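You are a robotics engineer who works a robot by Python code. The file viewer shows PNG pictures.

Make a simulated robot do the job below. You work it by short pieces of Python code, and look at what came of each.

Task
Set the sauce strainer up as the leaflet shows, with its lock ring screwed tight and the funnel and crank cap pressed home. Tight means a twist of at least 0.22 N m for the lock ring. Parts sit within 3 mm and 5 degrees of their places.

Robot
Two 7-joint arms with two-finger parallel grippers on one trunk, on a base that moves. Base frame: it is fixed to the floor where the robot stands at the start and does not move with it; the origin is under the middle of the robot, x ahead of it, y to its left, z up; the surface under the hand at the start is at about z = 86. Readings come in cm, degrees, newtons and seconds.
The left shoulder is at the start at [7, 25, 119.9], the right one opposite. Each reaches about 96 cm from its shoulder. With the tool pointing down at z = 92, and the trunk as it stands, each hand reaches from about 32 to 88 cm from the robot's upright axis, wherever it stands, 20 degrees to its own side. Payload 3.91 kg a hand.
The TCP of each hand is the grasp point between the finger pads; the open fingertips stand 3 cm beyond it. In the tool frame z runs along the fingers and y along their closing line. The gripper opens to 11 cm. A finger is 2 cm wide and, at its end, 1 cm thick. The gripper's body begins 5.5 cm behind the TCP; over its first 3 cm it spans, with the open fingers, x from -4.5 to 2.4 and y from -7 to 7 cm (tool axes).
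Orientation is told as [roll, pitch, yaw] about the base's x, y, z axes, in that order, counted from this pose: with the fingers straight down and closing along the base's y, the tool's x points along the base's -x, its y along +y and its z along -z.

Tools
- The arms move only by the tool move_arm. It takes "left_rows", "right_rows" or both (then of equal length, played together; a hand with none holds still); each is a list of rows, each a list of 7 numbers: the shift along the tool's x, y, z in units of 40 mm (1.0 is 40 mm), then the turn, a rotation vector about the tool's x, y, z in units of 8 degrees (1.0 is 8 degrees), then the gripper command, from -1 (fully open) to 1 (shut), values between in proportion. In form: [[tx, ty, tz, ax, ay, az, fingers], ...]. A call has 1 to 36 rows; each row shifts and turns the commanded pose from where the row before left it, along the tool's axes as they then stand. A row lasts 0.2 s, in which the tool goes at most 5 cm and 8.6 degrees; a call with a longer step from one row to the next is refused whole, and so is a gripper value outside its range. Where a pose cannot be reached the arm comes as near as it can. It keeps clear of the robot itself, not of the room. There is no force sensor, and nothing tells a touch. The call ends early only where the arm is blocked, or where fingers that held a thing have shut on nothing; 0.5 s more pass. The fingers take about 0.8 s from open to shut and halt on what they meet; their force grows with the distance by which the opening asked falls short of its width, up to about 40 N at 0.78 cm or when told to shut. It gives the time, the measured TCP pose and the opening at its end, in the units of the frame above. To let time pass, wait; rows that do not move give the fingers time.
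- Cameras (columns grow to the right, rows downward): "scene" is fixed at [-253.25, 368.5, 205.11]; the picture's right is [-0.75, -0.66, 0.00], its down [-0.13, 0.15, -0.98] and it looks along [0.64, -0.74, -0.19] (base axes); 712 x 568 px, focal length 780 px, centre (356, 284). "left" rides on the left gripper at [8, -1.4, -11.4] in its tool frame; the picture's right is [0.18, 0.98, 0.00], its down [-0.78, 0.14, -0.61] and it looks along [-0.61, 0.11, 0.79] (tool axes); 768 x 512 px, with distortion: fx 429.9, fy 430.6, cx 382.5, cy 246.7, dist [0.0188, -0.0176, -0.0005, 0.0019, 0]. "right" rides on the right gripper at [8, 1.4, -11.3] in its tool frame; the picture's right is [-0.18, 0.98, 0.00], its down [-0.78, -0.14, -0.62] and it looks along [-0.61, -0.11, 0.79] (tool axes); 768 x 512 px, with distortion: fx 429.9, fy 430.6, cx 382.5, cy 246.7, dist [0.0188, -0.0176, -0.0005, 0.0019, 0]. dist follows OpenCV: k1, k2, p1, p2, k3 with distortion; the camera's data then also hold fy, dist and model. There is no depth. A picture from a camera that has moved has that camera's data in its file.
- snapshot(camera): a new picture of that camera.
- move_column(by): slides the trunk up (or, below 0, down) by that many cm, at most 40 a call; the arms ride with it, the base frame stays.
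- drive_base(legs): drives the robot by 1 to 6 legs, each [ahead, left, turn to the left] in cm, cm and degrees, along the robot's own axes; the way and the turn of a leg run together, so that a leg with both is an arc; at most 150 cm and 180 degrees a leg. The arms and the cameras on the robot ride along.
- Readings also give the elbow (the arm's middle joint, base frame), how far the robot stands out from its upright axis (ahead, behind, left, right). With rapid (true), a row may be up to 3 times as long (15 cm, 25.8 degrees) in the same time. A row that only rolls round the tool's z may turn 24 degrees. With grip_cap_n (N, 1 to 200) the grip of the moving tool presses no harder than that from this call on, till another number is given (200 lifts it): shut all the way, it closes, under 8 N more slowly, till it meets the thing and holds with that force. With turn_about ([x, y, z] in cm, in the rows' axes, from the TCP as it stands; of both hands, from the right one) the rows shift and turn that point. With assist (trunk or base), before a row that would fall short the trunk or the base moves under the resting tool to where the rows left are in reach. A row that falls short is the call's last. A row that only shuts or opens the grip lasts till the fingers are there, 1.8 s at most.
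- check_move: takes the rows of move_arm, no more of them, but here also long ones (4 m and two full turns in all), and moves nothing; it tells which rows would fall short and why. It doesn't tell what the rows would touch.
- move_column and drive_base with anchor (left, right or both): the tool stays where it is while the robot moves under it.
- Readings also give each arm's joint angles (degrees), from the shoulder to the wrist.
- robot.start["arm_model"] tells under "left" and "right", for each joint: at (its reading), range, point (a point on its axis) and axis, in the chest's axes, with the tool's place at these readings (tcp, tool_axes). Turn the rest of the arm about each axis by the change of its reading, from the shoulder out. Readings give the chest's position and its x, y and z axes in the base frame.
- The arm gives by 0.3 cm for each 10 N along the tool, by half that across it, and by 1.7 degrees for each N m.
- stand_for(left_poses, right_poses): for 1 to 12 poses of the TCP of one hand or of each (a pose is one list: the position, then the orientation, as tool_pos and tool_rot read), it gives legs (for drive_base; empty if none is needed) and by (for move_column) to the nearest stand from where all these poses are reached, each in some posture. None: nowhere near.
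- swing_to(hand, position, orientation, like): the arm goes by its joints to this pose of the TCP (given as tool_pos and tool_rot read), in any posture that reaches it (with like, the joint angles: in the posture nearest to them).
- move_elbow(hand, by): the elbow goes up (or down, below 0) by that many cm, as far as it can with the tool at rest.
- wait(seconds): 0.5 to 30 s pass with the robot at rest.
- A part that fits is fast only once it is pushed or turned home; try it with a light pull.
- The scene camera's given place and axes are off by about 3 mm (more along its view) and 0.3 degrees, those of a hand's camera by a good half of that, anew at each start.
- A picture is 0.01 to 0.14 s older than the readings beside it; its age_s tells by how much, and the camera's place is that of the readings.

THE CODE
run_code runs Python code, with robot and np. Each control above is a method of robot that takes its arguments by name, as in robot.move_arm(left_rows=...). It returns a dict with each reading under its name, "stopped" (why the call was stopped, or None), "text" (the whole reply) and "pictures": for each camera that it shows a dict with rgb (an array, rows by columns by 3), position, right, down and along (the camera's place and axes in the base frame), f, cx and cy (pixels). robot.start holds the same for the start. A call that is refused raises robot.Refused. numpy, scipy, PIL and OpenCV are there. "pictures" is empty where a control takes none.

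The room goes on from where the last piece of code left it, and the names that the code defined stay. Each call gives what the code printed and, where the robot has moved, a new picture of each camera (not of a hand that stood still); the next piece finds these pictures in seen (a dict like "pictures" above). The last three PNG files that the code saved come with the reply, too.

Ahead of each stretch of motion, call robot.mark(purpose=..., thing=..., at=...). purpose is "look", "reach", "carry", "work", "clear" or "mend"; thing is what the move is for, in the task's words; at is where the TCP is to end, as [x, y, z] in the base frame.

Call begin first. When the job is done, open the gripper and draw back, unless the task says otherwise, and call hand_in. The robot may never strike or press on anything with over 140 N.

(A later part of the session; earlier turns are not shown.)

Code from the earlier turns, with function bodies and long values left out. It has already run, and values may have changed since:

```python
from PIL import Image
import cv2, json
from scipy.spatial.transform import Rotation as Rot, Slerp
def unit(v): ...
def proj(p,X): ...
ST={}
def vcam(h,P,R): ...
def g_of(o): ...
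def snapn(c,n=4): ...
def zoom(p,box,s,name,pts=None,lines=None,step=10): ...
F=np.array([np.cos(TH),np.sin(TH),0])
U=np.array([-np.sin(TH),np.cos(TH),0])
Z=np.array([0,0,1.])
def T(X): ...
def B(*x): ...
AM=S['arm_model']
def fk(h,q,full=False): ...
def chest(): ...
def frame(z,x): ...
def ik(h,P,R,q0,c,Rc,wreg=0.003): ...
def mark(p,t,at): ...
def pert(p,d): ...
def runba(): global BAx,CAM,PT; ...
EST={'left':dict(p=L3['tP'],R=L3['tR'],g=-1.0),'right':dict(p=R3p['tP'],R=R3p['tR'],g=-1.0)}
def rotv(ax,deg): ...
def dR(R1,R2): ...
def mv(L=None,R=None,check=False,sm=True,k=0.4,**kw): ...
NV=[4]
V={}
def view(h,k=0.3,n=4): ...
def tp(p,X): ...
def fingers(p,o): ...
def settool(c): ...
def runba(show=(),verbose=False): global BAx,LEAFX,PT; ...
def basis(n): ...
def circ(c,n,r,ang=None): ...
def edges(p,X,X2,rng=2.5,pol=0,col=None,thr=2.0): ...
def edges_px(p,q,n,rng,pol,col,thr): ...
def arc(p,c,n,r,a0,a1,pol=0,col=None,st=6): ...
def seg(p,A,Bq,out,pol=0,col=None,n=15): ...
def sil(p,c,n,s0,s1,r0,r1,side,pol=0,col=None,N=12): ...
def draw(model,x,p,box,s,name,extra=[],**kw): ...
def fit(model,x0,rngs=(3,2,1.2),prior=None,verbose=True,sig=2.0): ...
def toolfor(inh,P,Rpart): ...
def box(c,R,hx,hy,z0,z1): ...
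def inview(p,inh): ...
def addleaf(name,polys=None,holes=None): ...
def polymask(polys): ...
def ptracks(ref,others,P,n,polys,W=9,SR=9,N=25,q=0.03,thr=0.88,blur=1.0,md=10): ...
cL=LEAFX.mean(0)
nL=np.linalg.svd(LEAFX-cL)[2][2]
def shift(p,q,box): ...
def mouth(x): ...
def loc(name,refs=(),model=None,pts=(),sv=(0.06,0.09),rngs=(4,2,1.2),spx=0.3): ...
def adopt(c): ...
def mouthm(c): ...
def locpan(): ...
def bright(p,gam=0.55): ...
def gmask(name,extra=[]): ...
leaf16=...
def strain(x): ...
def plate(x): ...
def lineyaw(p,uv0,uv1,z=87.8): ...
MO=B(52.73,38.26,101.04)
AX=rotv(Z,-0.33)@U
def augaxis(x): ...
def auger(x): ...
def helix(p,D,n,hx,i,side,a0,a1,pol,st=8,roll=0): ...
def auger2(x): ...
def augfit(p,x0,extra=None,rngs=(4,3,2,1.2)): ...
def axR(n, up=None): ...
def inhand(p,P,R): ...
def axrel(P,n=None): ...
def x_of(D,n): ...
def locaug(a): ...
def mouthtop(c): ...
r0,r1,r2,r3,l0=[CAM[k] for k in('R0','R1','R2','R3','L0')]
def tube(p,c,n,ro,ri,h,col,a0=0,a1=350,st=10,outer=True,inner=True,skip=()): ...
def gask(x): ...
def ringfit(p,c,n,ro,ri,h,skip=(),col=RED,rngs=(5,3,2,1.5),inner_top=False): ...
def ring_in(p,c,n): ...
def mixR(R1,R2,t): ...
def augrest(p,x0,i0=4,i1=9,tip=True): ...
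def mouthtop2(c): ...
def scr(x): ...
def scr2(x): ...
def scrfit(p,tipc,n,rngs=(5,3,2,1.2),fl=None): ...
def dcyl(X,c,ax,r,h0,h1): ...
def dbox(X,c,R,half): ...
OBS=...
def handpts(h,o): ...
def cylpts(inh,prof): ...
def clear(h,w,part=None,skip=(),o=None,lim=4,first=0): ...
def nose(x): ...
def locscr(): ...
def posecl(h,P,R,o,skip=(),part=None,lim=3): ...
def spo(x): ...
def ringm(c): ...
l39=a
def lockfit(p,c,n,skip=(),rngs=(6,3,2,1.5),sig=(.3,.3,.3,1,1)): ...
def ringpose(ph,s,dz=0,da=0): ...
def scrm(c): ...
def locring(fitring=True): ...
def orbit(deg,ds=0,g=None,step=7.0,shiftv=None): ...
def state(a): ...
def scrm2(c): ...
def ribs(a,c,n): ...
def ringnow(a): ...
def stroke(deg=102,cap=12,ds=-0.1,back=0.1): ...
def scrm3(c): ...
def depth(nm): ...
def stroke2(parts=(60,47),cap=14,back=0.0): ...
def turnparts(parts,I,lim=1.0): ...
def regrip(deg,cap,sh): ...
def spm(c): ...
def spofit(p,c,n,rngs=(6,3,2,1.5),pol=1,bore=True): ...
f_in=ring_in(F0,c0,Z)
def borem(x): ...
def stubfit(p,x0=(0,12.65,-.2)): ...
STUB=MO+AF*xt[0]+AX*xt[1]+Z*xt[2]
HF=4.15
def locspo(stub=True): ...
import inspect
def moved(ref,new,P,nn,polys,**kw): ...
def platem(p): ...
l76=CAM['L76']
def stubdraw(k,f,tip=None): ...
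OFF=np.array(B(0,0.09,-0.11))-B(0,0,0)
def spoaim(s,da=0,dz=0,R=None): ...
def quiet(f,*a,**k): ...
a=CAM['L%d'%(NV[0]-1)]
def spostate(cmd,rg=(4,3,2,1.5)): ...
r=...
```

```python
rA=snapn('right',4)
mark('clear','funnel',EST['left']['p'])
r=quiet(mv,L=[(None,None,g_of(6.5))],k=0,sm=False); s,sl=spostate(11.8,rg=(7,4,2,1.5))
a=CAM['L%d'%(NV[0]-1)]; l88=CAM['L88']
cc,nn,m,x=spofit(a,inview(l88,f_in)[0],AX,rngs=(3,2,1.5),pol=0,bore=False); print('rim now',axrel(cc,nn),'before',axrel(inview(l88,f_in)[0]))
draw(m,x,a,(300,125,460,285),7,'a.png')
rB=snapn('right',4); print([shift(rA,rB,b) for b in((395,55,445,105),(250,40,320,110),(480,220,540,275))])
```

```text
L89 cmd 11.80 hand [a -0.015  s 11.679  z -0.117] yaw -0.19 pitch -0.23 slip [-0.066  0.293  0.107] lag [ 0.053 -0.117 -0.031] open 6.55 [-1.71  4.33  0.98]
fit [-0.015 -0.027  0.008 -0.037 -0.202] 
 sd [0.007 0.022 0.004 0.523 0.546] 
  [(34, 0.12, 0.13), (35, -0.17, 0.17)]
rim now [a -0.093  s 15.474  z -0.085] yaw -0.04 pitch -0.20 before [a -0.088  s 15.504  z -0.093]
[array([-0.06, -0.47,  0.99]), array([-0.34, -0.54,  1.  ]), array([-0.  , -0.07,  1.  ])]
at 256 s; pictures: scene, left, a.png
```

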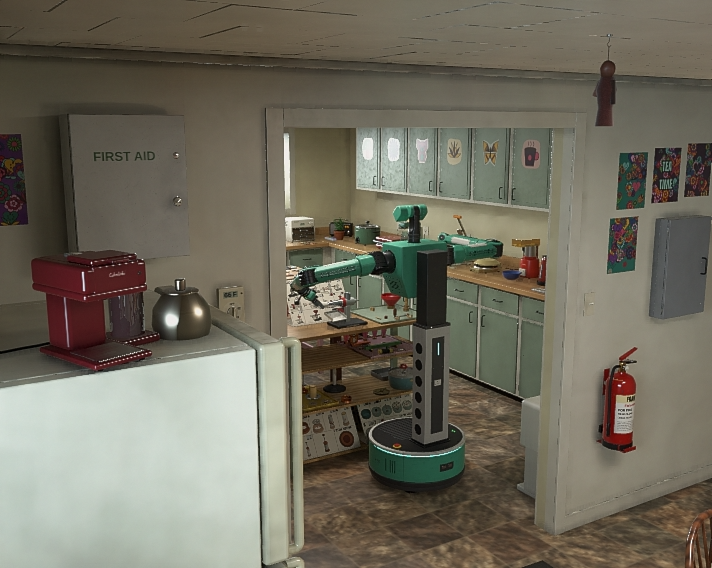

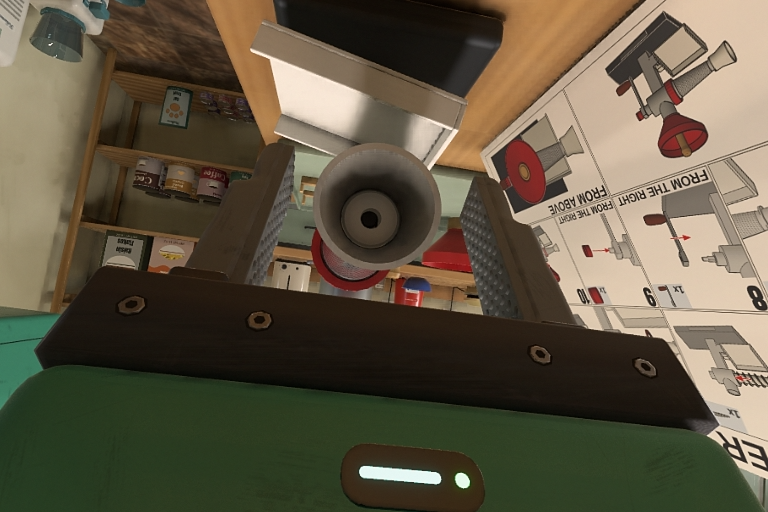

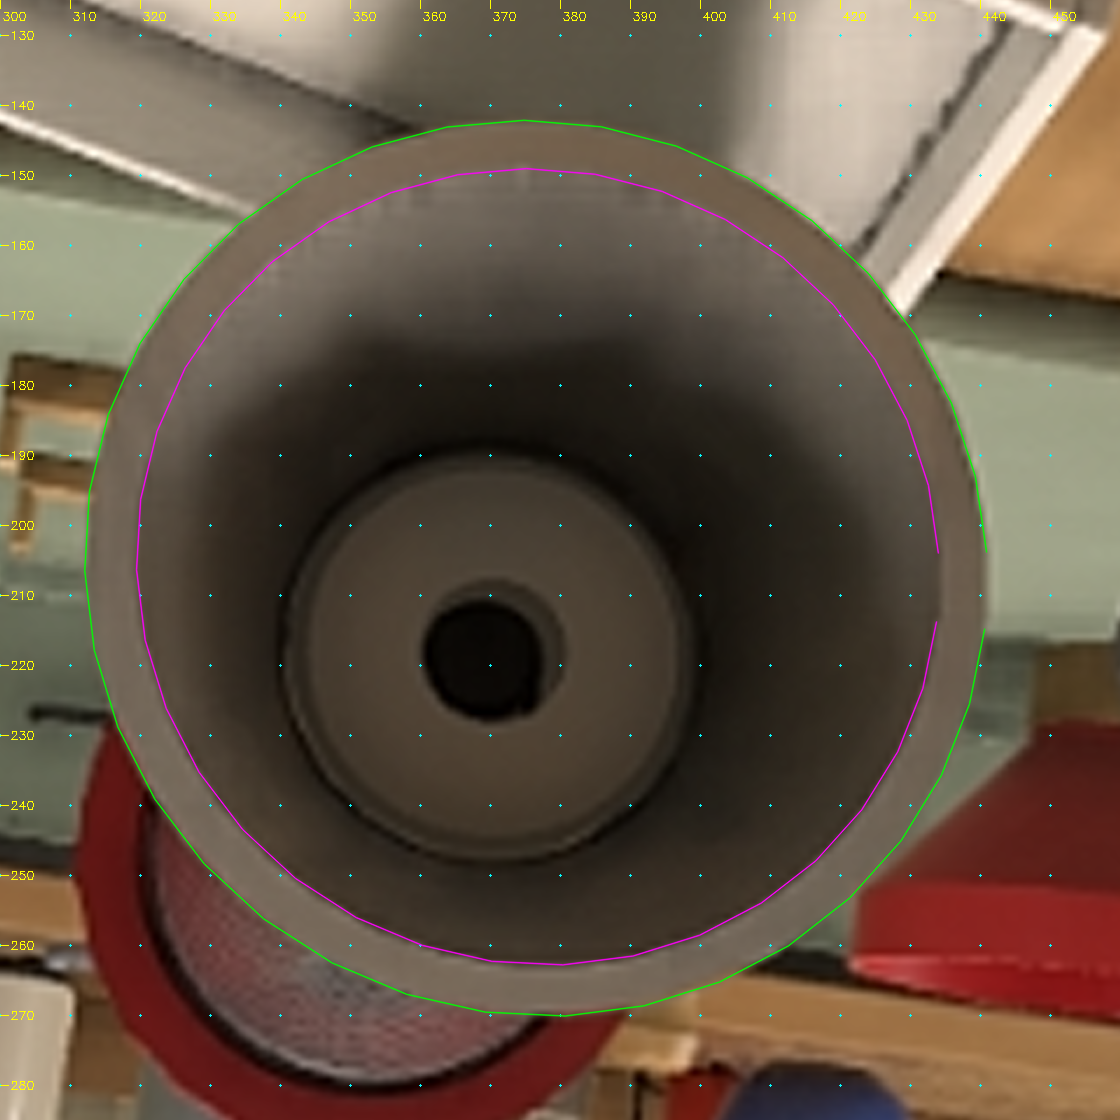

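```python
FUN=cc.copy()
OBS['spout']=lambda X:dcyl(X,FUN,AX,2.4,-4.2,0)
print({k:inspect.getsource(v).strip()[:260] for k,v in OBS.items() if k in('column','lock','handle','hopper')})
KP=dict(pin=B(52.67,24.5,101.04),sq=B(52.67,28.5,101.04),throat=B(52.71,34.78,106.54),neck=B(52.71,34.78,109),fun=B(52.7,49.5,101),hand=B(52.7,24,91))
cC,RcC=chest(); q0=ST['left']['q']; print(T(cC+RcC@fk('left',q0,True)[2][1]),AM['left']['range'])
mk=cv2.erode(gmask('L3'),np.ones((21,21)))
res=[]
for a_ in (38,41,44):
  for b_ in (44,48):
    for z_ in (110,114,118):
      for lean in (15,30,45):
        for fw in (0,12,24):
          for yw in (0,20,40):
            zt=unit(-Z*np.cos(np.radians(lean))-U*np.sin(np.radians(lean))+F*np.tan(np.radians(fw))); R=frame(zt,-F)@rotv([0,0,1],yw); P=B(a_,b_,z_)
            c=vcam('left',P,R); uv=proj(c,list(KP.values())).astype(int)
            vis=[(15<u<750 and 15<v<500 and mk[v,u]>0) for u,v in uv]
            if not all(vis[:4]): continue
            X=P+handpts('left',11)@R.T; cl=dcyl(X,B(52.71,34.78,106),Z,6.3,0,16).min()
            if cl<4.5: continue
            d=KP['sq']-c['position']; res.append((a_,b_,z_,lean,fw,yw,vis[4:],round(cl,1),round(np.linalg.norm(d)),round(np.degrees(np.arccos(-unit(d)@U))),round(np.linalg.norm(dR(R,EST['left']['R']))),P,R))
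res.sort(key=lambda r:-r[9]); print(len(res))
cnt=0
for r_ in res[:90]:
    q,e,el=ik('left',r_[-2],r_[-1],q0,cC,RcC)
    if e<0.05: print(r_[:-2],q.round(),T(el).round()); cnt+=1
    if cnt>25: break
```

```text
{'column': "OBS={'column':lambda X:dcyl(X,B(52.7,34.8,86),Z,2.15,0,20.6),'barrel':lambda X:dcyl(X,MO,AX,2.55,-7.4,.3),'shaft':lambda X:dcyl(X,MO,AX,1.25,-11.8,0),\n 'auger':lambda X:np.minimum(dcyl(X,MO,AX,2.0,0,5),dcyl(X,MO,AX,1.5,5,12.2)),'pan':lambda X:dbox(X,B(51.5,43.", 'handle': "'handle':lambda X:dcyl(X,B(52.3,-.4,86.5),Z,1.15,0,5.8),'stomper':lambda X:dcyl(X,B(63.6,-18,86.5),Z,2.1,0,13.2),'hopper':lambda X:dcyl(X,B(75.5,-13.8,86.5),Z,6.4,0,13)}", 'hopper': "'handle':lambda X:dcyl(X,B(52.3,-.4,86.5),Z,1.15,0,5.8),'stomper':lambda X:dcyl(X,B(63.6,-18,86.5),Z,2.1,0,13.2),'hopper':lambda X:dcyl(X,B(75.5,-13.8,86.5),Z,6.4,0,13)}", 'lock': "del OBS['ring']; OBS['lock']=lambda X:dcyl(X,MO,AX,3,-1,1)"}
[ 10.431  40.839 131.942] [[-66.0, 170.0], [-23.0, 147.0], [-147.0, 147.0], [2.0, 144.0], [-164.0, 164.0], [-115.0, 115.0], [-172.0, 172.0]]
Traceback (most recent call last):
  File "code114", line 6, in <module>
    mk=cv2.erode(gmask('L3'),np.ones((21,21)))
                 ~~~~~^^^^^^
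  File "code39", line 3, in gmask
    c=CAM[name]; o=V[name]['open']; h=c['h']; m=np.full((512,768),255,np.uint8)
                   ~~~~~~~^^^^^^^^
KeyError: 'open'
at 256 s; pictures: none, as the robot has not moved
```

```python
V['tmp']=dict(V['L89']); V['tmp']['open']=11; CAM['tmp']=CAM['L89']; mk=cv2.erode(gmask('tmp'),np.ones((21,21))); del V['tmp'],CAM['tmp']
res=[]
for a_ in (38,41,44):
  for b_ in (44,48):
    for z_ in (110,114,118):
      for lean in (15,30,45):
        for fw in (0,12,24):
          for yw in (0,20,40):
            zt=unit(-Z*np.cos(np.radians(lean))-U*np.sin(np.radians(lean))+F*np.tan(np.radians(fw))); R=frame(zt,-F)@rotv([0,0,1],yw); P=B(a_,b_,z_)
            c=vcam('left',P,R); uv=proj(c,list(KP.values())).astype(int)
            vis=[bool(15<u<750 and 15<v<500 and mk[v,u]>0) for u,v in uv]
            if not all(vis[:4]): continue
            X=P+handpts('left',11)@R.T; cl=dcyl(X,B(52.71,34.78,106),Z,6.3,0,16).min()
            if cl<4.5: continue
            d=KP['sq']-c['position']; res.append((a_,b_,z_,lean,fw,yw,vis[4:],round(float(cl),1),round(np.linalg.norm(d)),round(np.degrees(np.arccos(-unit(d)@U))),round(np.linalg.norm(dR(R,EST['left']['R']))),P,R))
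res.sort(key=lambda r:-r[9]); print(len(res))
cnt=0
for r_ in res[:120]:
    q,e,el=ik('left',r_[-2],r_[-1],q0,cC,RcC)
    if e<0.05: print(r_[:-2],q.round(),T(el).round()); cnt+=1
    if cnt>30: break
```

```text
158
(38, 44, 118, 45, 12, 0, [False, True], 7.1, 41, 59, 91) [ 71.  99. -74. 142. 119. -48.  35.] [  5.  81. 134.]
(41, 44, 118, 30, 0, 0, [False, True], 4.6, 39, 59, 91) [ 70.  83. -65. 135. 112. -73.  48.] [ 16.  80. 131.]
(38, 44, 114, 45, 12, 0, [False, True], 7.1, 39, 57, 91) [ 61.  99. -73. 142. 116. -42.  31.] [  6.  81. 134.]
(38, 48, 118, 30, 12, 0, [True, True], 8.2, 43, 57, 90) [ 62. 101. -60. 142. 110. -59.  40.] [  5.  80. 135.]
(41, 44, 118, 30, 12, 20, [True, True], 6.0, 39, 57, 71) [ 63.  89. -58. 141. 103. -63.  32.] [ 12.  81. 132.]
(38, 48, 118, 45, 24, 0, [False, False], 8.1, 42, 56, 93) [ 77. 109. -84. 144. 117. -40.  29.] [ -1.  79. 135.]
(41, 44, 118, 15, 12, 40, [True, True], 6.7, 39, 56, 57) [ 84.  81. -75. 143.  93. -78.  23.] [ 18.  80. 132.]
(41, 44, 118, 30, 0, 20, [False, True], 6.2, 40, 56, 72) [ 70.  83. -64. 135. 112. -73.  28.] [ 16.  80. 131.]
(41, 48, 118, 30, 12, 0, [True, True], 5.6, 41, 56, 90) [ 57.  95. -54. 138. 109. -61.  42.] [  8.  81. 134.]
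(38, 44, 118, 45, 12, 20, [True, True], 9.0, 41, 55, 71) [ 71.  99. -74. 142. 119. -48.  15.] [  5.  81. 134.]
(41, 44, 118, 45, 0, 0, [False, True], 4.7, 40, 55, 90) [ 54.  89. -55. 132. 126. -62.  33.] [ 12.  81. 131.]
(44, 44, 118, 15, 12, 40, [True, True], 4.7, 38, 55, 57) [ 87.  78. -78. 139.  93. -77.  22.] [ 20.  80. 132.]
(38, 48, 114, 45, 24, 0, [True, False], 8.1, 40, 54, 93) [ 67. 108. -84. 143. 115. -32.  24.] [  0.  79. 136.]
(38, 48, 118, 30, 12, 20, [False, True], 10.2, 43, 54, 71) [ 65. 100. -62. 142. 110. -60.  21.] [  5.  80. 135.]
(38, 48, 118, 45, 12, 0, [False, True], 8.4, 43, 54, 91) [ 80. 104. -83. 138. 125. -53.  26.] [  2.  80. 134.]
(41, 44, 114, 30, 12, 20, [False, True], 6.0, 37, 54, 71) [ 56.  89. -60. 141.  97. -58.  31.] [ 12.  81. 131.]
(41, 44, 118, 45, 12, 20, [True, True], 6.1, 39, 54, 71) [ 65.  95. -68. 138. 118. -49.  16.] [  9.  81. 133.]
(38, 44, 114, 45, 12, 20, [False, True], 9.0, 39, 53, 71) [ 61.  99. -74. 142. 115. -42.  11.] [  6.  81. 134.]
(38, 44, 118, 30, 0, 40, [True, True], 8.5, 41, 53, 52) [ 65.  88. -60. 140. 113. -71.   8.] [ 13.  81. 131.]
(38, 44, 118, 45, 0, 20, [False, True], 9.4, 41, 53, 70) [ 67.  94. -68. 137. 127. -60.  11.] [  9.  81. 133.]
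(38, 48, 118, 45, 24, 20, [True, False], 9.7, 42, 53, 74) [ 78. 109. -84. 144. 117. -40.   9.] [ -1.  79. 135.]
(41, 44, 114, 45, 0, 0, [False, True], 4.7, 37, 53, 90) [ 48.  88. -56. 132. 122. -58.  29.] [ 12.  81. 131.]
(41, 44, 114, 45, 24, 20, [True, False], 5.5, 36, 53, 74) [ 52.  99. -68. 143. 100. -29.  23.] [  7.  81. 135.]
(41, 44, 118, 30, 12, 40, [True, True], 6.9, 39, 53, 52) [ 63.  89. -58. 141. 103. -63.  12.] [ 12.  81. 132.]
(41, 48, 118, 30, 24, 20, [True, False], 6.8, 41, 53, 72) [ 62. 101. -62. 144.  98. -49.  28.] [  5.  80. 135.]
(41, 48, 118, 45, 12, 0, [False, True], 5.8, 41, 53, 91) [ 75.  99. -78. 135. 124. -53.  27.] [  6.  81. 133.]
(38, 44, 118, 45, 12, 40, [True, True], 8.0, 41, 52, 52) [ 71.  99. -75. 142. 119. -48.  -5.] [  5.  81. 134.]
(38, 48, 114, 30, 12, 20, [False, True], 10.2, 41, 52, 71) [ 58. 100. -65. 142. 104. -53.  19.] [  6.  80. 135.]
(38, 48, 114, 45, 12, 0, [False, True], 8.4, 41, 52, 91) [ 71. 103. -83. 138. 122. -47.  21.] [  3.  80. 134.]
(38, 48, 118, 45, 0, 0, [False, True], 8.9, 44, 52, 90) [ 75.  98. -77. 133. 130. -64.  24.] [  6.  81. 133.]
(41, 44, 118, 30, 0, 40, [True, True], 6.6, 40, 52, 52) [ 70.  83. -64. 135. 112. -73.   8.] [ 16.  80. 131.]
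at 256 s; pictures: none, as the robot has not moved
```

```python
zt=unit(-Z*np.cos(np.radians(30))-U*np.sin(np.radians(30))+F*np.tan(np.radians(8))); RpL=frame(zt,-F)@rotv([0,0,1],14); PpL=B(41.3,44.5,118.3)
R_=EST['left']['R']; p_=EST['left']['p']
w=[(p_-R_[:,2]*4.5,None,g_of(8),1.6),(B(48,55,113),mixR(R_,RpL,.45),-1,3),(PpL,RpL,-1,3)]
clear('left',w,first=3); t=mv(L=w,check=True)
print(proj(vcam('left',PpL,RpL),list(KP.values())).round())
if 'short' not in t.split('\n')[0] or 'No row' in t or 'no row' in t:
    mark('clear','funnel',PpL); mv(L=w,k=.6,grip_cap_n=200); l90=view('left')
    Image.fromarray(cv2.resize(l90['rgb'],None,fx=2,fy=2,interpolation=cv2.INTER_CUBIC)).save('a.png')
```

```text
16 rows; near: {('hand', 'spout'): (3.1, 3, [-1.0, 4.0, 3.0])}
16 rows: every row is in reach
[[294. 136.]
 [330. 146.]
 [357. 203.]
 [339. 223.]
 [576. 214.]
 [348.  88.]]
t 260.2 stopped: None chest z 131.91
  left at [ 41.335  44.641 118.1  ] err [ 0.035  0.141 -0.2  ] [-0.198 -0.008 -0.042] open 10.86 q [ 66.  88. -60. 139. 108. -66.  35.] elb [ 13.  81. 131.]
view L90 tcp [ 41.35   44.633 118.17 ]
at 260 s; pictures: scene, left, a.png
```

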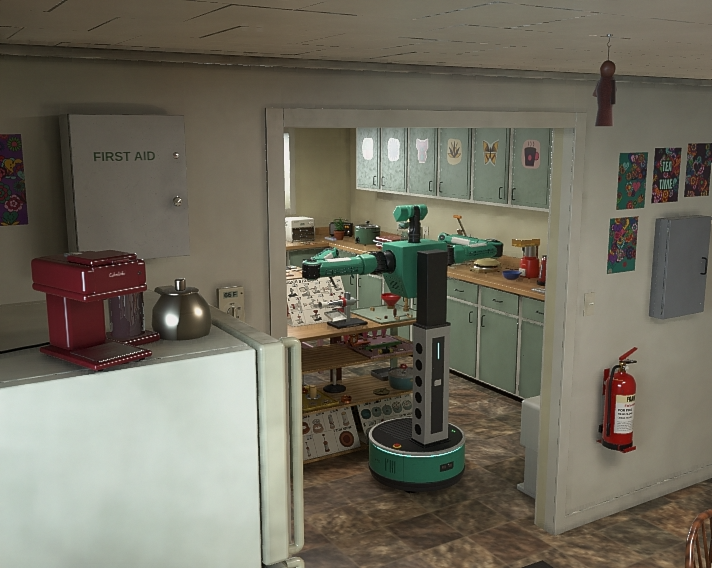

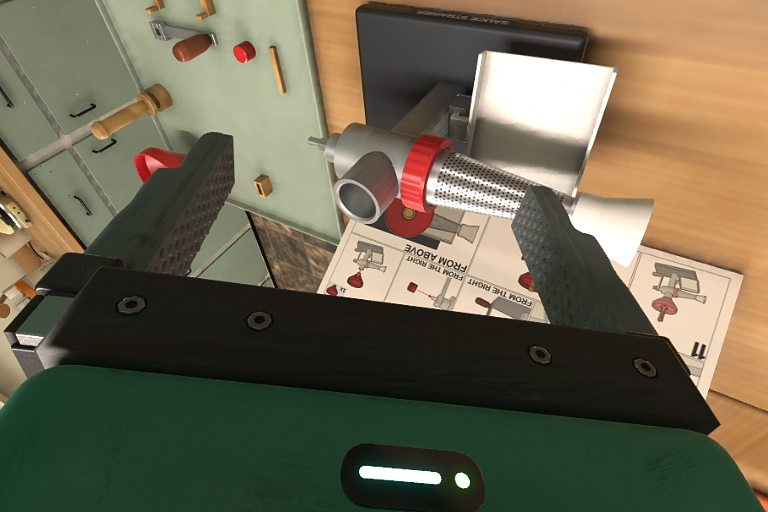

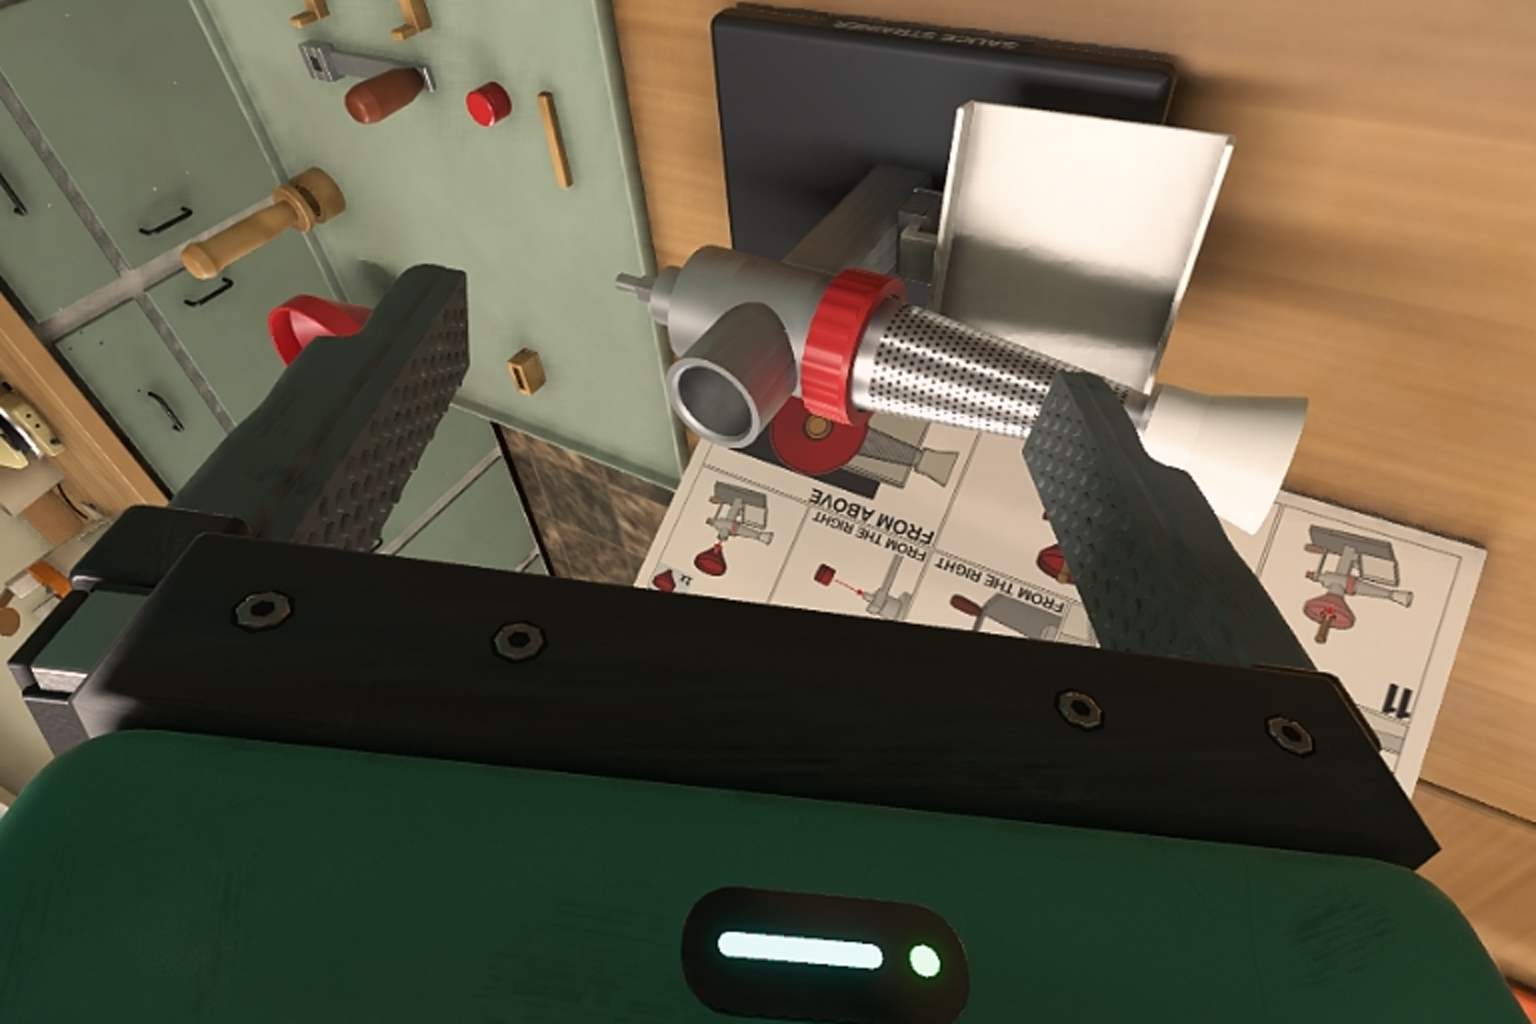

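```python
gmask('L90',extra=[[(325,110),(470,40),(630,60),(665,195),(635,275),(520,225),(345,235)]])
print(leaf16)
LR3=[('L3',cL,nL,[[(365,208),(660,5),(765,5),(765,345),(690,340),(610,320),(560,180),(515,180),(530,305),(400,300)]],{'W':9,'N':70,'md':12})]
THR=B(52.71,34.78,106.54)
l90=loc('L90',LR3)
SH=lambda b:MO+AX*(b-38.26)
zoom(l90,(540,170,670,280),8,'a.png',lines=[circ(FUN,AX,2.4),circ(FUN-AX*4.15,AX,1.72),circ(STUB-AX*1.5,AX,1.64)])
zoom(l90,(295,115,405,230),9,'b.png',lines=[circ(SH(28.98),AX,1.25),circ(THR,Z,2.1),circ(THR,Z,1.65),circ(SH(26.5),AX,.35)])
r91=view('right'); Image.fromarray(cv2.resize(r91['rgb'],None,fx=2,fy=2,interpolation=cv2.INTER_CUBIC)).save('c.png')
```

```text
[[(430, 178), (590, 3), (765, 3), (765, 425), (725, 420), (675, 332), (610, 320), (560, 225), (520, 178), (485, 178), (474, 215), (492, 300)]]
L3 19 tracks {'L90': 19}
loc L90 [-0.    -0.008 -0.029 -0.002  0.012 -0.033] rms 0.07768644221414711 
 tcp [ 41.324  44.644 118.18 ] vs aim [-0.01   0.047 -0.017] [-0.088 -0.007  0.063]
view R91 tcp [ 49.868 -29.911 118.032]
at 260 s; pictures: a.png, b.png, c.png
```

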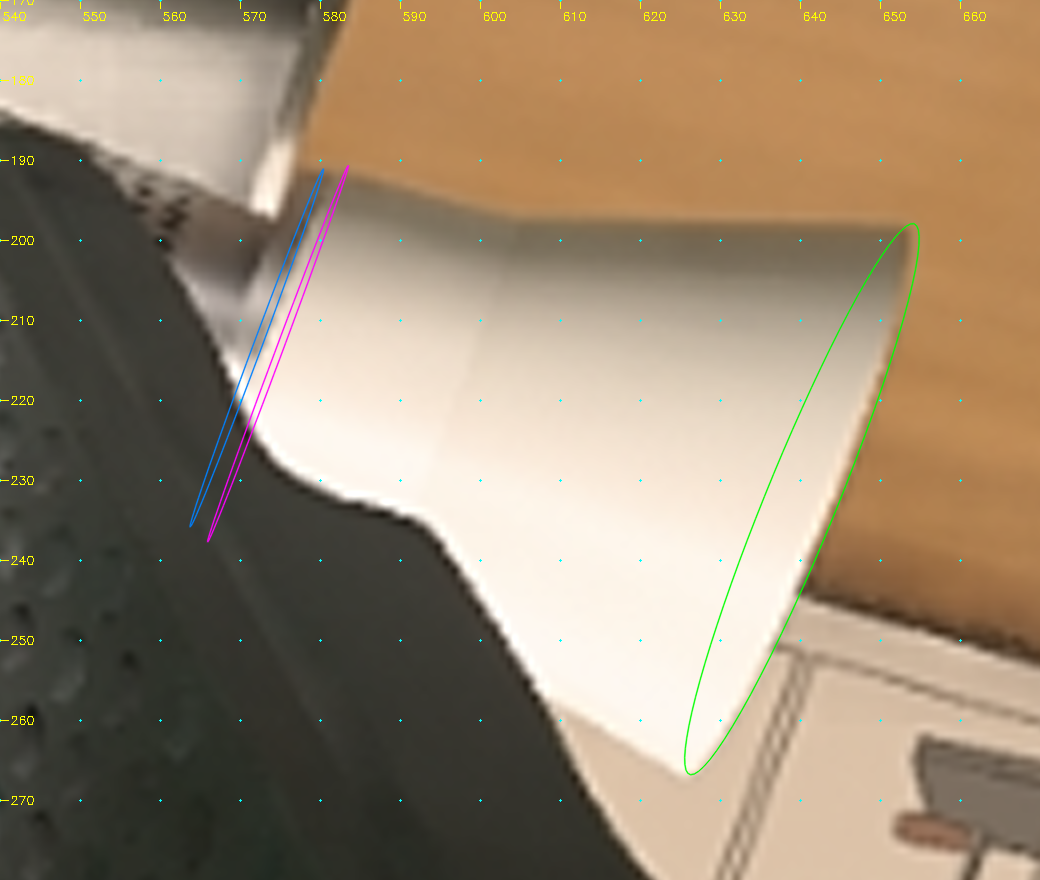

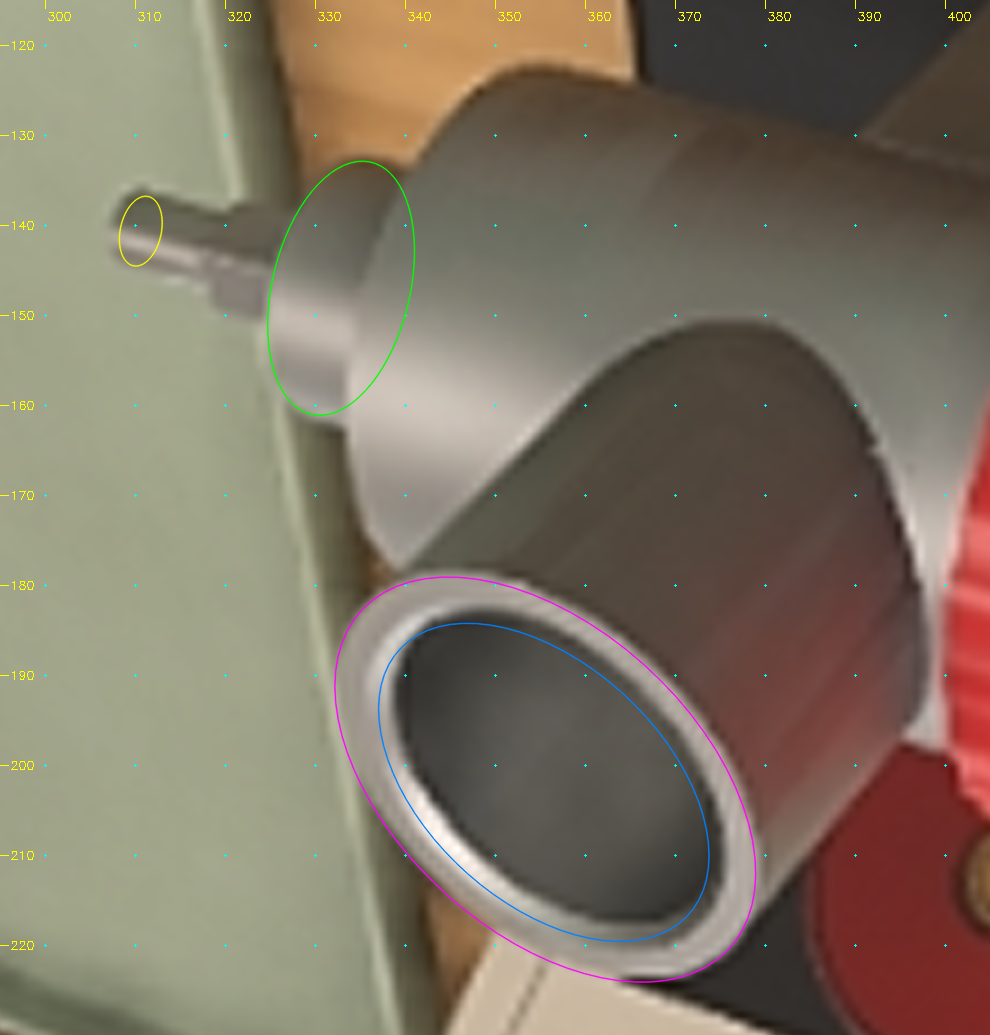

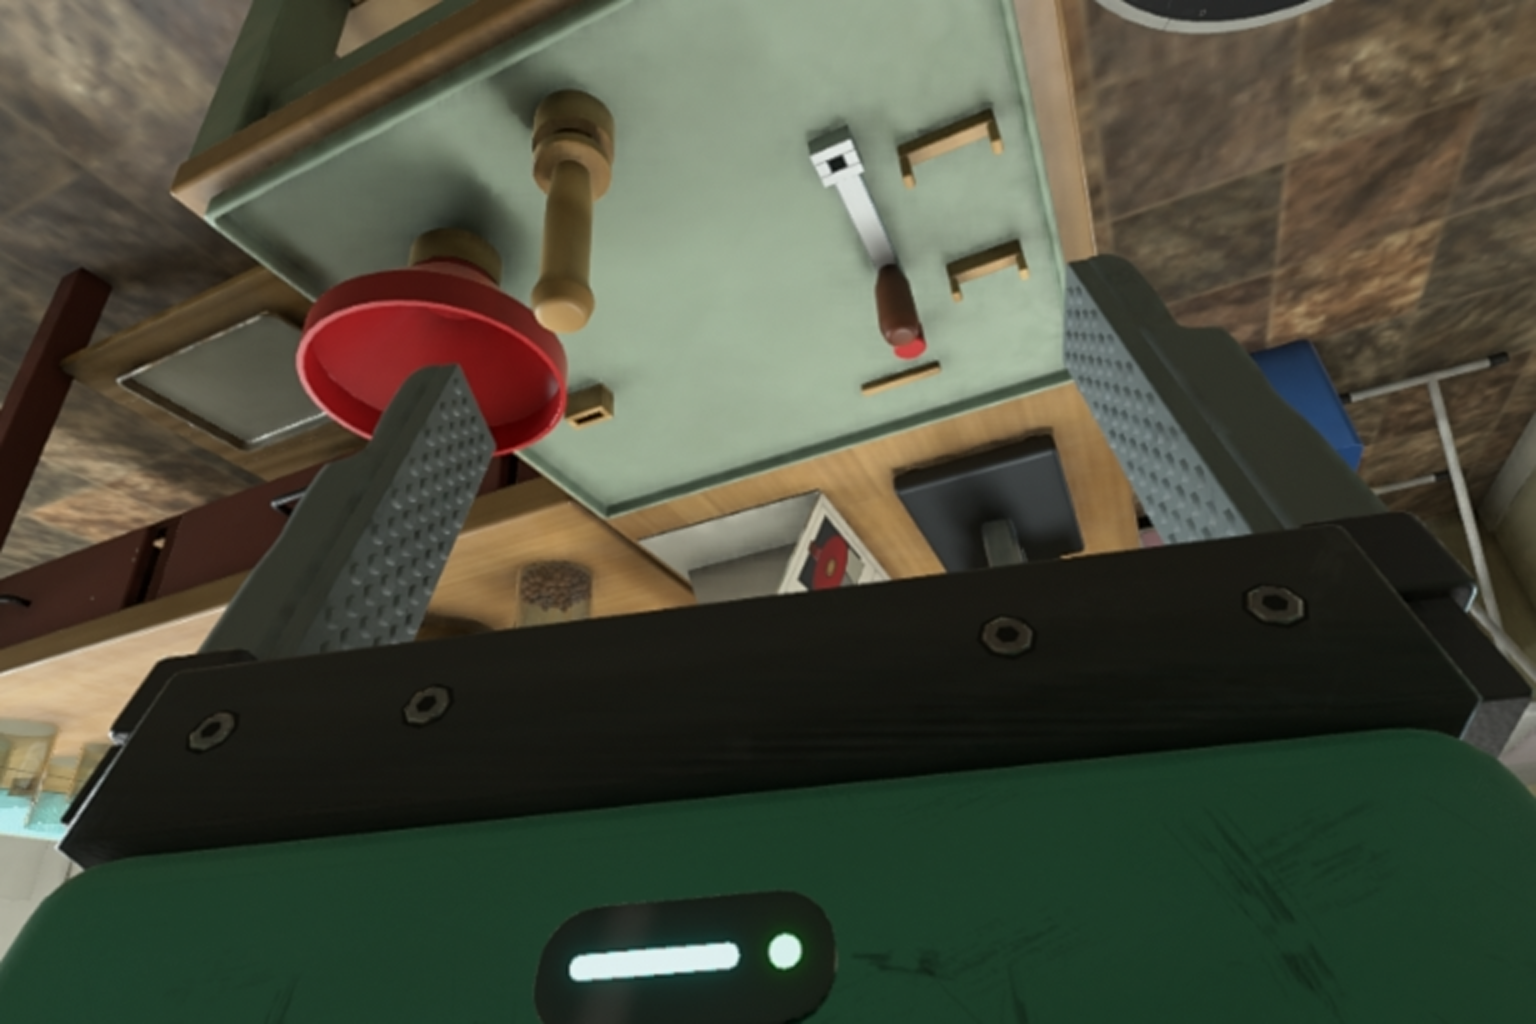

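```python
TM=np.array([F,U,Z]).T
def sq(p,c,R,h,sides=(0,1,2,3),pol=0,fr=.8,n=9,i=0,j=1):
    o=[]
    for s in sides:
        e=[R[:,i],R[:,j],-R[:,i],-R[:,j]][s]; t=[R[:,j],-R[:,i],-R[:,j],R[:,i]][s]
        o.append(seg(p,c+e*h-t*h*fr,c+e*h+t*h*fr,e,pol,n=n))
    return o
def hubm(x):
    c=B(*x[:3]); R=rotv(Z,x[3])@TM; o=[]
    for p in (r1,r91,r2): o+=sq(p,c,R,x[4],(0,2,3),-1)
    o+=sq(r1,c,R,x[5],pol=1,n=4,fr=.6)+sq(r91,c,R,x[5],pol=1,n=4,fr=.6)+sq(l39,c,R,x[5],pol=1,n=6)+sq(l39,c,R,x[4],(2,3),0)
    return o
xh=fit(hubm,[52.34,-10.3,87.6,0,1.1,.48])
c=B(*xh[:3]); R=rotv(Z,xh[3])@TM
for p,f,w in ((l39,'a.png',50),(r91,'b.png',30),(r1,'c.png',30)):
    q=proj(p,c)[0].astype(int); zoom(p,(q[0]-w,q[1]-w,q[0]+w,q[1]+w),450//w,f,lines=box(c,R,xh[4],xh[4],86.53-xh[2],0)[:2]+box(c,R,xh[5],xh[5],0,0)[:1])
```

```text
fit [ 52.359 -10.295  87.811   0.317   1.135   0.453] 
 sd [0.005 0.006 0.007 0.402 0.005 0.005] 
  [(9, -0.05, 0.17), (9, -0.27, 0.27), (9, 0.34, 0.34), (9, 0.58, 0.58), (9, -0.28, 0.28), (9, 0.1, 0.1), (9, -0.05, 0.08), (9, 0.1, 0.1), (9, 0.09, 0.09), (4, 0.38, 0.38), (4, -0.05, 0.05), (4, -0.16, 0.16), (4, -0.04, 0.04), (4, 0.57, 0.57), (4, 0.0, 0.06), (4, -0.28, 0.28), (4, 0.21, 0.21), (6, -0.87, 0.87), (6, 0.03, 0.09), (6, 0.91, 0.91), (6, -0.05, 0.07), (7, 0.24, 0.24), (9, -0.53, 0.53)]
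at 260 s; pictures: a.png, b.png, c.png
```

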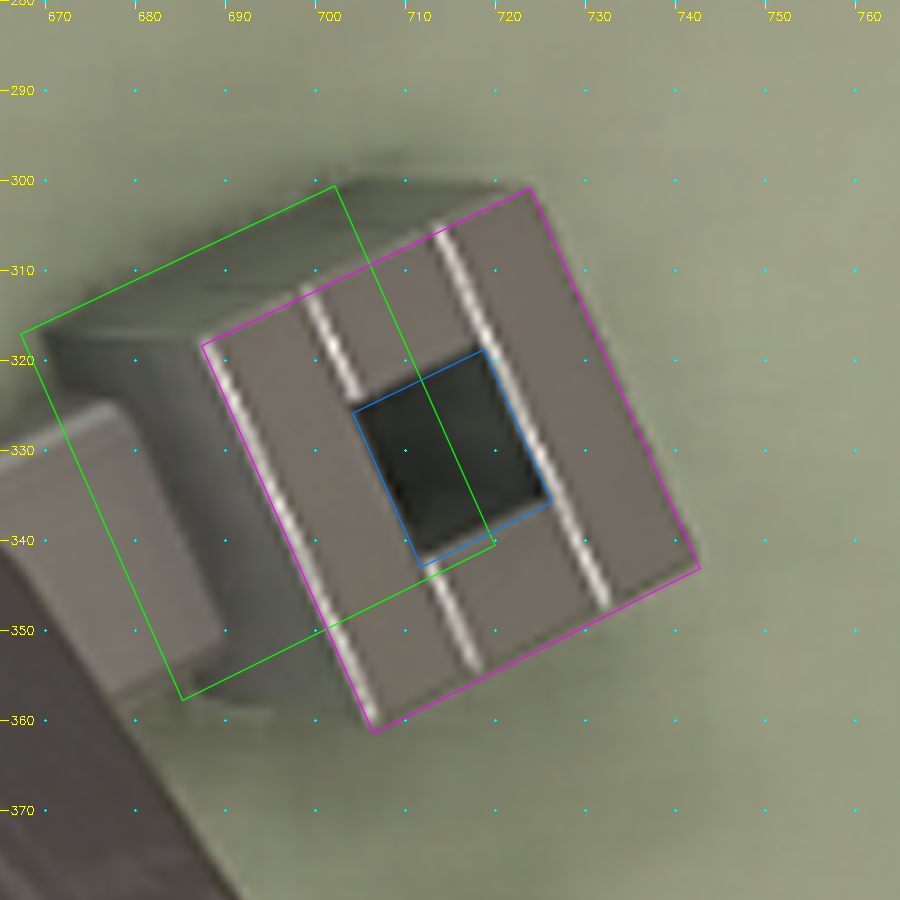

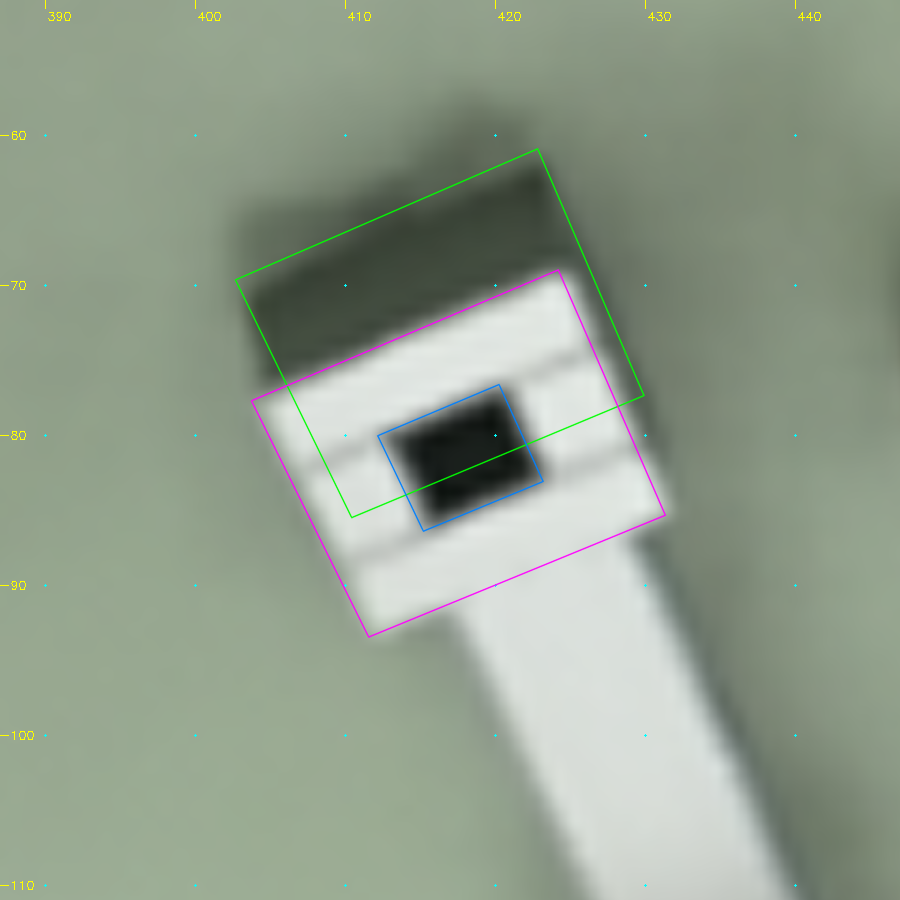

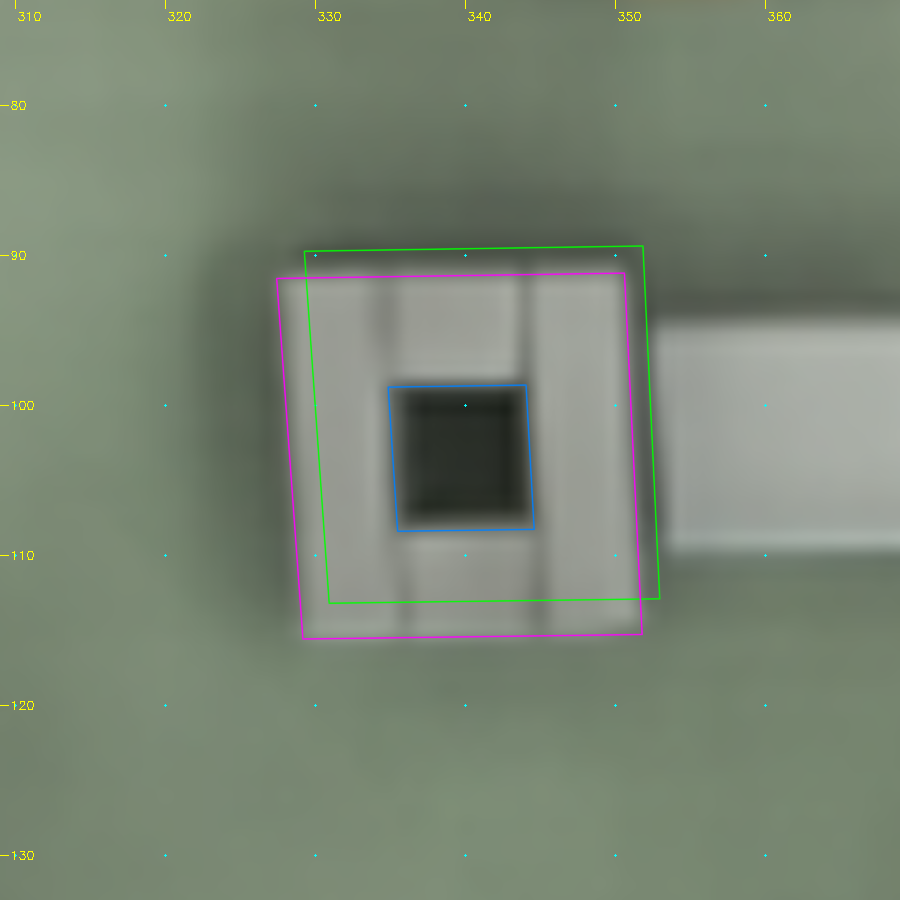

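```python
HUB=B(xh[0],xh[1],87.78); RH=rotv(Z,0.1)@TM
Rk=frame(-Z,-RH[:,1]); Pk=B(xh[0],xh[1],86.53+3.25); Ri=frame(AX,Z)
cC,RcC=chest(); q=ST['right']['q']; print(AM['right']['range'])
q,e,el=ik('right',Pk,Rk,q,cC,RcC); print('pick',q.round(),round(e,2),T(el)); qk=q
for sg in (1,-1):
    q=qk
    for t in np.linspace(0,1,7)[1:]:
        R=rotv(F,90*t)@Rk@rotv([0,0,1],sg*180*t); P=Pk+Z*min(14,t*30)+U*30*t
        q,e,el=ik('right',P,R,q,cC,RcC,wreg=.02); print(sg,round(t,2),q.round(),round(e,2),T(el).round())
    q,e,el=ik('right',SH(26.1),Ri,q,cC,RcC); print(' ins',q.round(),round(e,2),T(el),T(cC+RcC@fk('right',q,True)[2][5]))
    q,e,el=ik('right',B(52.3,6,90.3),frame(-Z,U),q,cC,RcC); print(' cap',q.round(),round(e,2),T(el))
zoom(r91,(130,110,690,350),2.5,'a.png',lines=fingers(r91,ST['right']['o']),step=50)
zoom(l90,(100,110,660,350),2.5,'b.png',lines=fingers(l90,11),step=50)
```

```text
[[-66.0, 170.0], [-23.0, 147.0], [-147.0, 147.0], [2.0, 144.0], [-164.0, 164.0], [-115.0, 115.0], [-172.0, 172.0]]
pick [ 59.  55. -88. 111.  64. -75. -30.] 0.0 [ 33.326 -40.265 119.376]
1 0.17 [ 58.  56. -81. 115.  74. -69.  -2.] 0.0 [ 33. -41. 119.]
1 0.33 [ 56.  56. -74. 117.  84. -61.  25.] 0.0 [ 32. -41. 119.]
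1 0.5 [ 53.  54. -69. 117.  93. -53.  52.] 0.0 [ 33. -40. 118.]
1 0.67 [ 46.  50. -66. 115. 101. -42.  72.] 0.0 [ 32. -38. 114.]
1 0.83 [ 38.  42. -61. 110. 112. -36.  87.] 0.0 [ 32. -34. 108.]
1 1.0 [ 28.  31. -53. 104. 123. -37. 100.] 0.0 [ 29. -28. 102.]
 ins [ 20.  16. -43.  97. 105. -45. 105.] 0.0 [ 26.274 -18.534  95.958] [ 52.546   7.099 101.035]
 cap [ 42.  30. -66. 107.  51. -97. 157.] 0.0 [ 36.294 -27.292 106.311]
-1 0.17 [ 61.  56. -84. 115.  75. -67. -62.] 0.0 [ 33. -41. 120.]
-1 0.33 [ 60.  56. -79. 117.  85. -59. -95.] 0.0 [ 33. -41. 120.]
-1 0.5 [  55.   55.  -72.  117.   94.  -51. -129.] 0.0 [ 33. -40. 118.]
-1 0.67 [  41.   48.  -60.  115.   98.  -46. -167.] 0.0 [ 31. -37. 111.]
-1 0.83 [  87.   40. -125.  110.   37.   22. -119.] 0.0 [ 43. -33. 129.]
-1 1.0 [  62.   39.  -98.  104.   17.   25. -139.] 0.0 [ 40. -32. 116.]
 ins [ 40.  28. -72.  97. -37.  25. -98.] 0.0 [ 35.575 -25.647 104.574] [ 52.548   7.099 101.038]
 cap [  70.   33. -100.  107. -113.   75.  -10.] 0.0 [ 44.168 -28.658 119.589]
at 260 s; pictures: a.png, b.png
```

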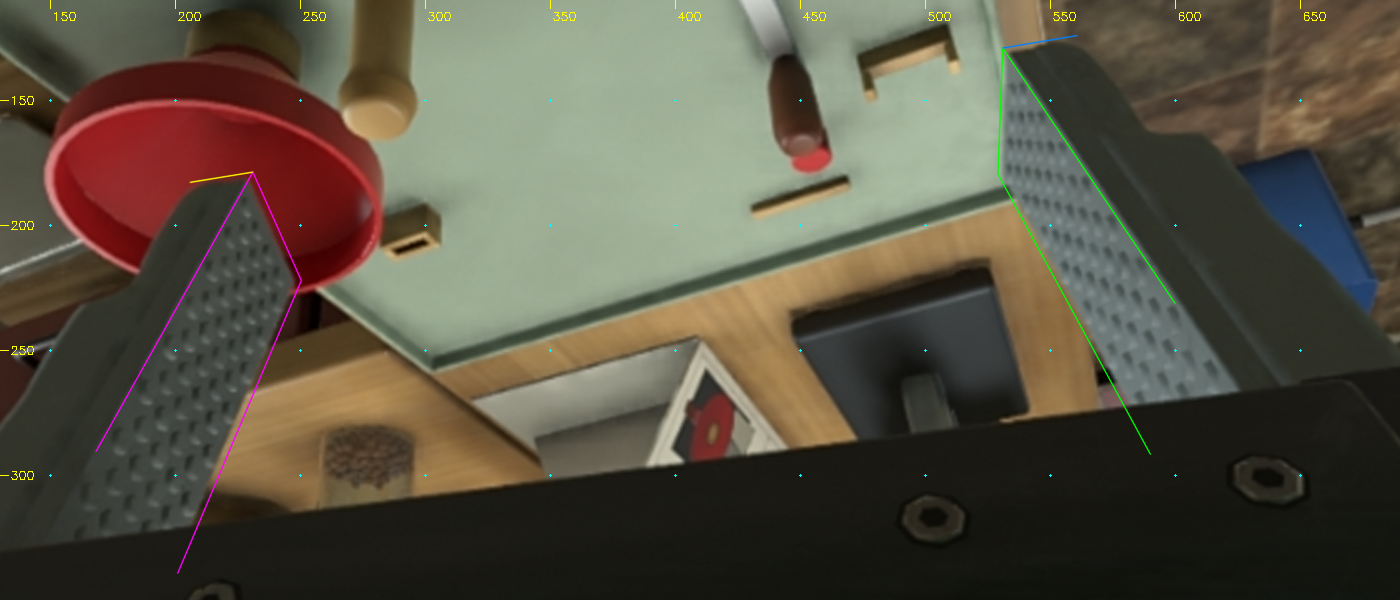

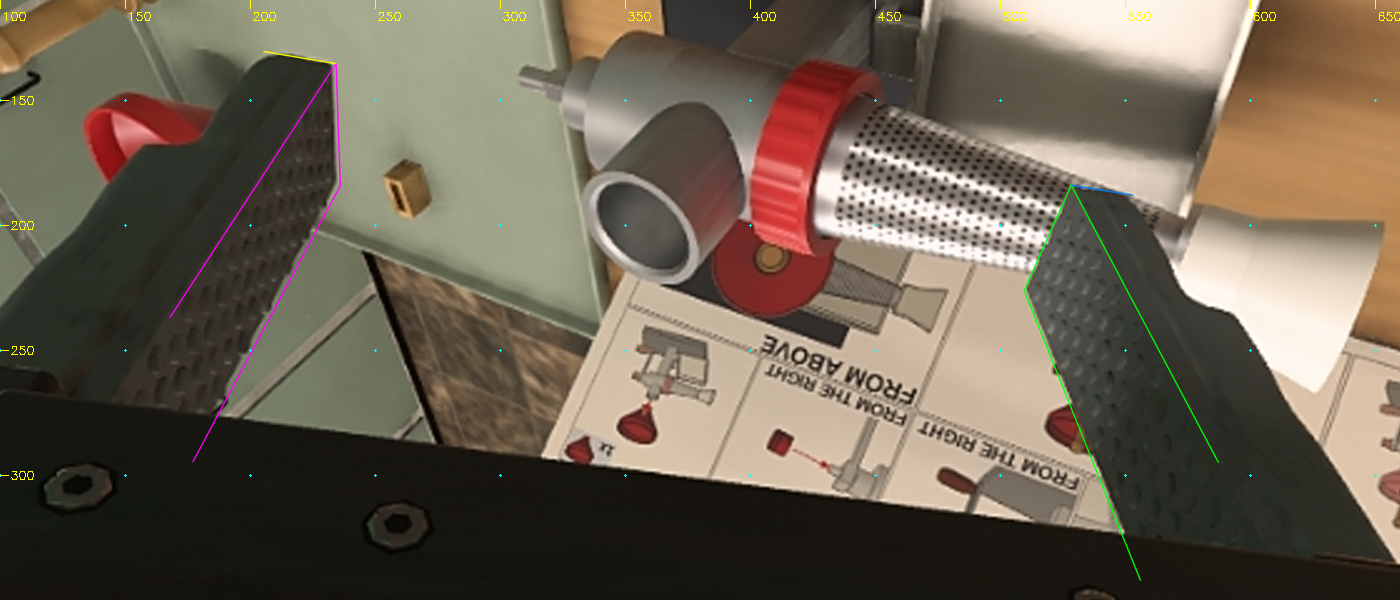

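```python
OBS['cradle']=lambda X:np.minimum(dbox(X,B(46.75,-8.5,87.7),TM,np.array([2.4,.3,1.3])),dbox(X,B(46.75,1.25,87.7),TM,np.array([2.4,.3,1.3])))
w=[(Pk+Z*12-U*2.5,Rk,g_of(5),4),(Pk+Z*3.5,Rk,g_of(4.0),2.5)]
clear('right',w); mv(R=w,check=True)
mark('reach','crank',Pk); mv(R=w,k=.6,grip_cap_n=200); r92=view('right')
def hubfit(p,c,R,rngs=(5,3,2,1.2),sig=(.3,.3,.3,1,1,2),sides=(0,1,2,3),hs=1.11,hh=.445):
    def pose(x): return c+R@x[:3],R@Rot.from_rotvec(np.radians(x[3:6])).as_matrix()
    def m(x):
        cc,RR=pose(x); o=sq(p,cc,RR,hs,sides,0)+sq(p,cc,RR,hh,pol=0,n=6,fr=.7)
        for s in(1,-1): o.append(seg(p,cc+RR@[s*ARM[0],2.5,-ARM[1]],cc+RR@[s*ARM[0],ARM[2],-ARM[1]],s*RR[:,0],0))
        return o
    x=fit(m,np.zeros(6),rngs=rngs,sig=np.array(sig)); return pose(x)+(m,x)
ARM=[.8,.8,7.]
c,R,m,x=hubfit(r92,HUB,RH); print(T(c),T(dR(R,RH)))
q=proj(r92,c)[0].astype(int); draw(m,x,r92,(q[0]-90,q[1]-50,q[0]+90,q[1]+170),4.5,'a.png',extra=fingers(r92,ST['right']['o']))
```

```text
12 rows; near: {('hand', 'table'): (3.8, 11, [-1.0, 2.0, 3.0]), ('hand', 'cradle'): (1.4, 11, [-1.0, 3.0, 3.0])}
12 rows: every row is in reach
t 263.6 stopped: None chest z 131.81
  right at [ 52.437 -10.24   93.36 ] err [0.078 0.055 0.08 ] [0.2 0.2 0. ] open 3.95 q [ 65.  57. -90. 114.  68. -77. -29.] elb [ 33. -41. 122.]
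view R92 tcp [ 52.407 -10.224  93.381]
fit [-0.04   0.094  0.087  0.864  0.921  0.618] 
 sd [0.005 0.024 0.051 0.554 0.553 0.116] 
  [(9, 0.07, 0.19), (9, -0.0, 0.4), (9, 0.04, 0.09), (9, -0.01, 0.05), (6, -0.3, 0.3), (6, -0.15, 0.15), (6, -0.32, 0.32), (6, -0.68, 0.68), (15, 0.16, 0.33), (7, 0.12, 0.12)]
[ 52.318 -10.201  87.867] [0.862 0.922 0.618]
at 264 s; pictures: scene, right, a.png
```

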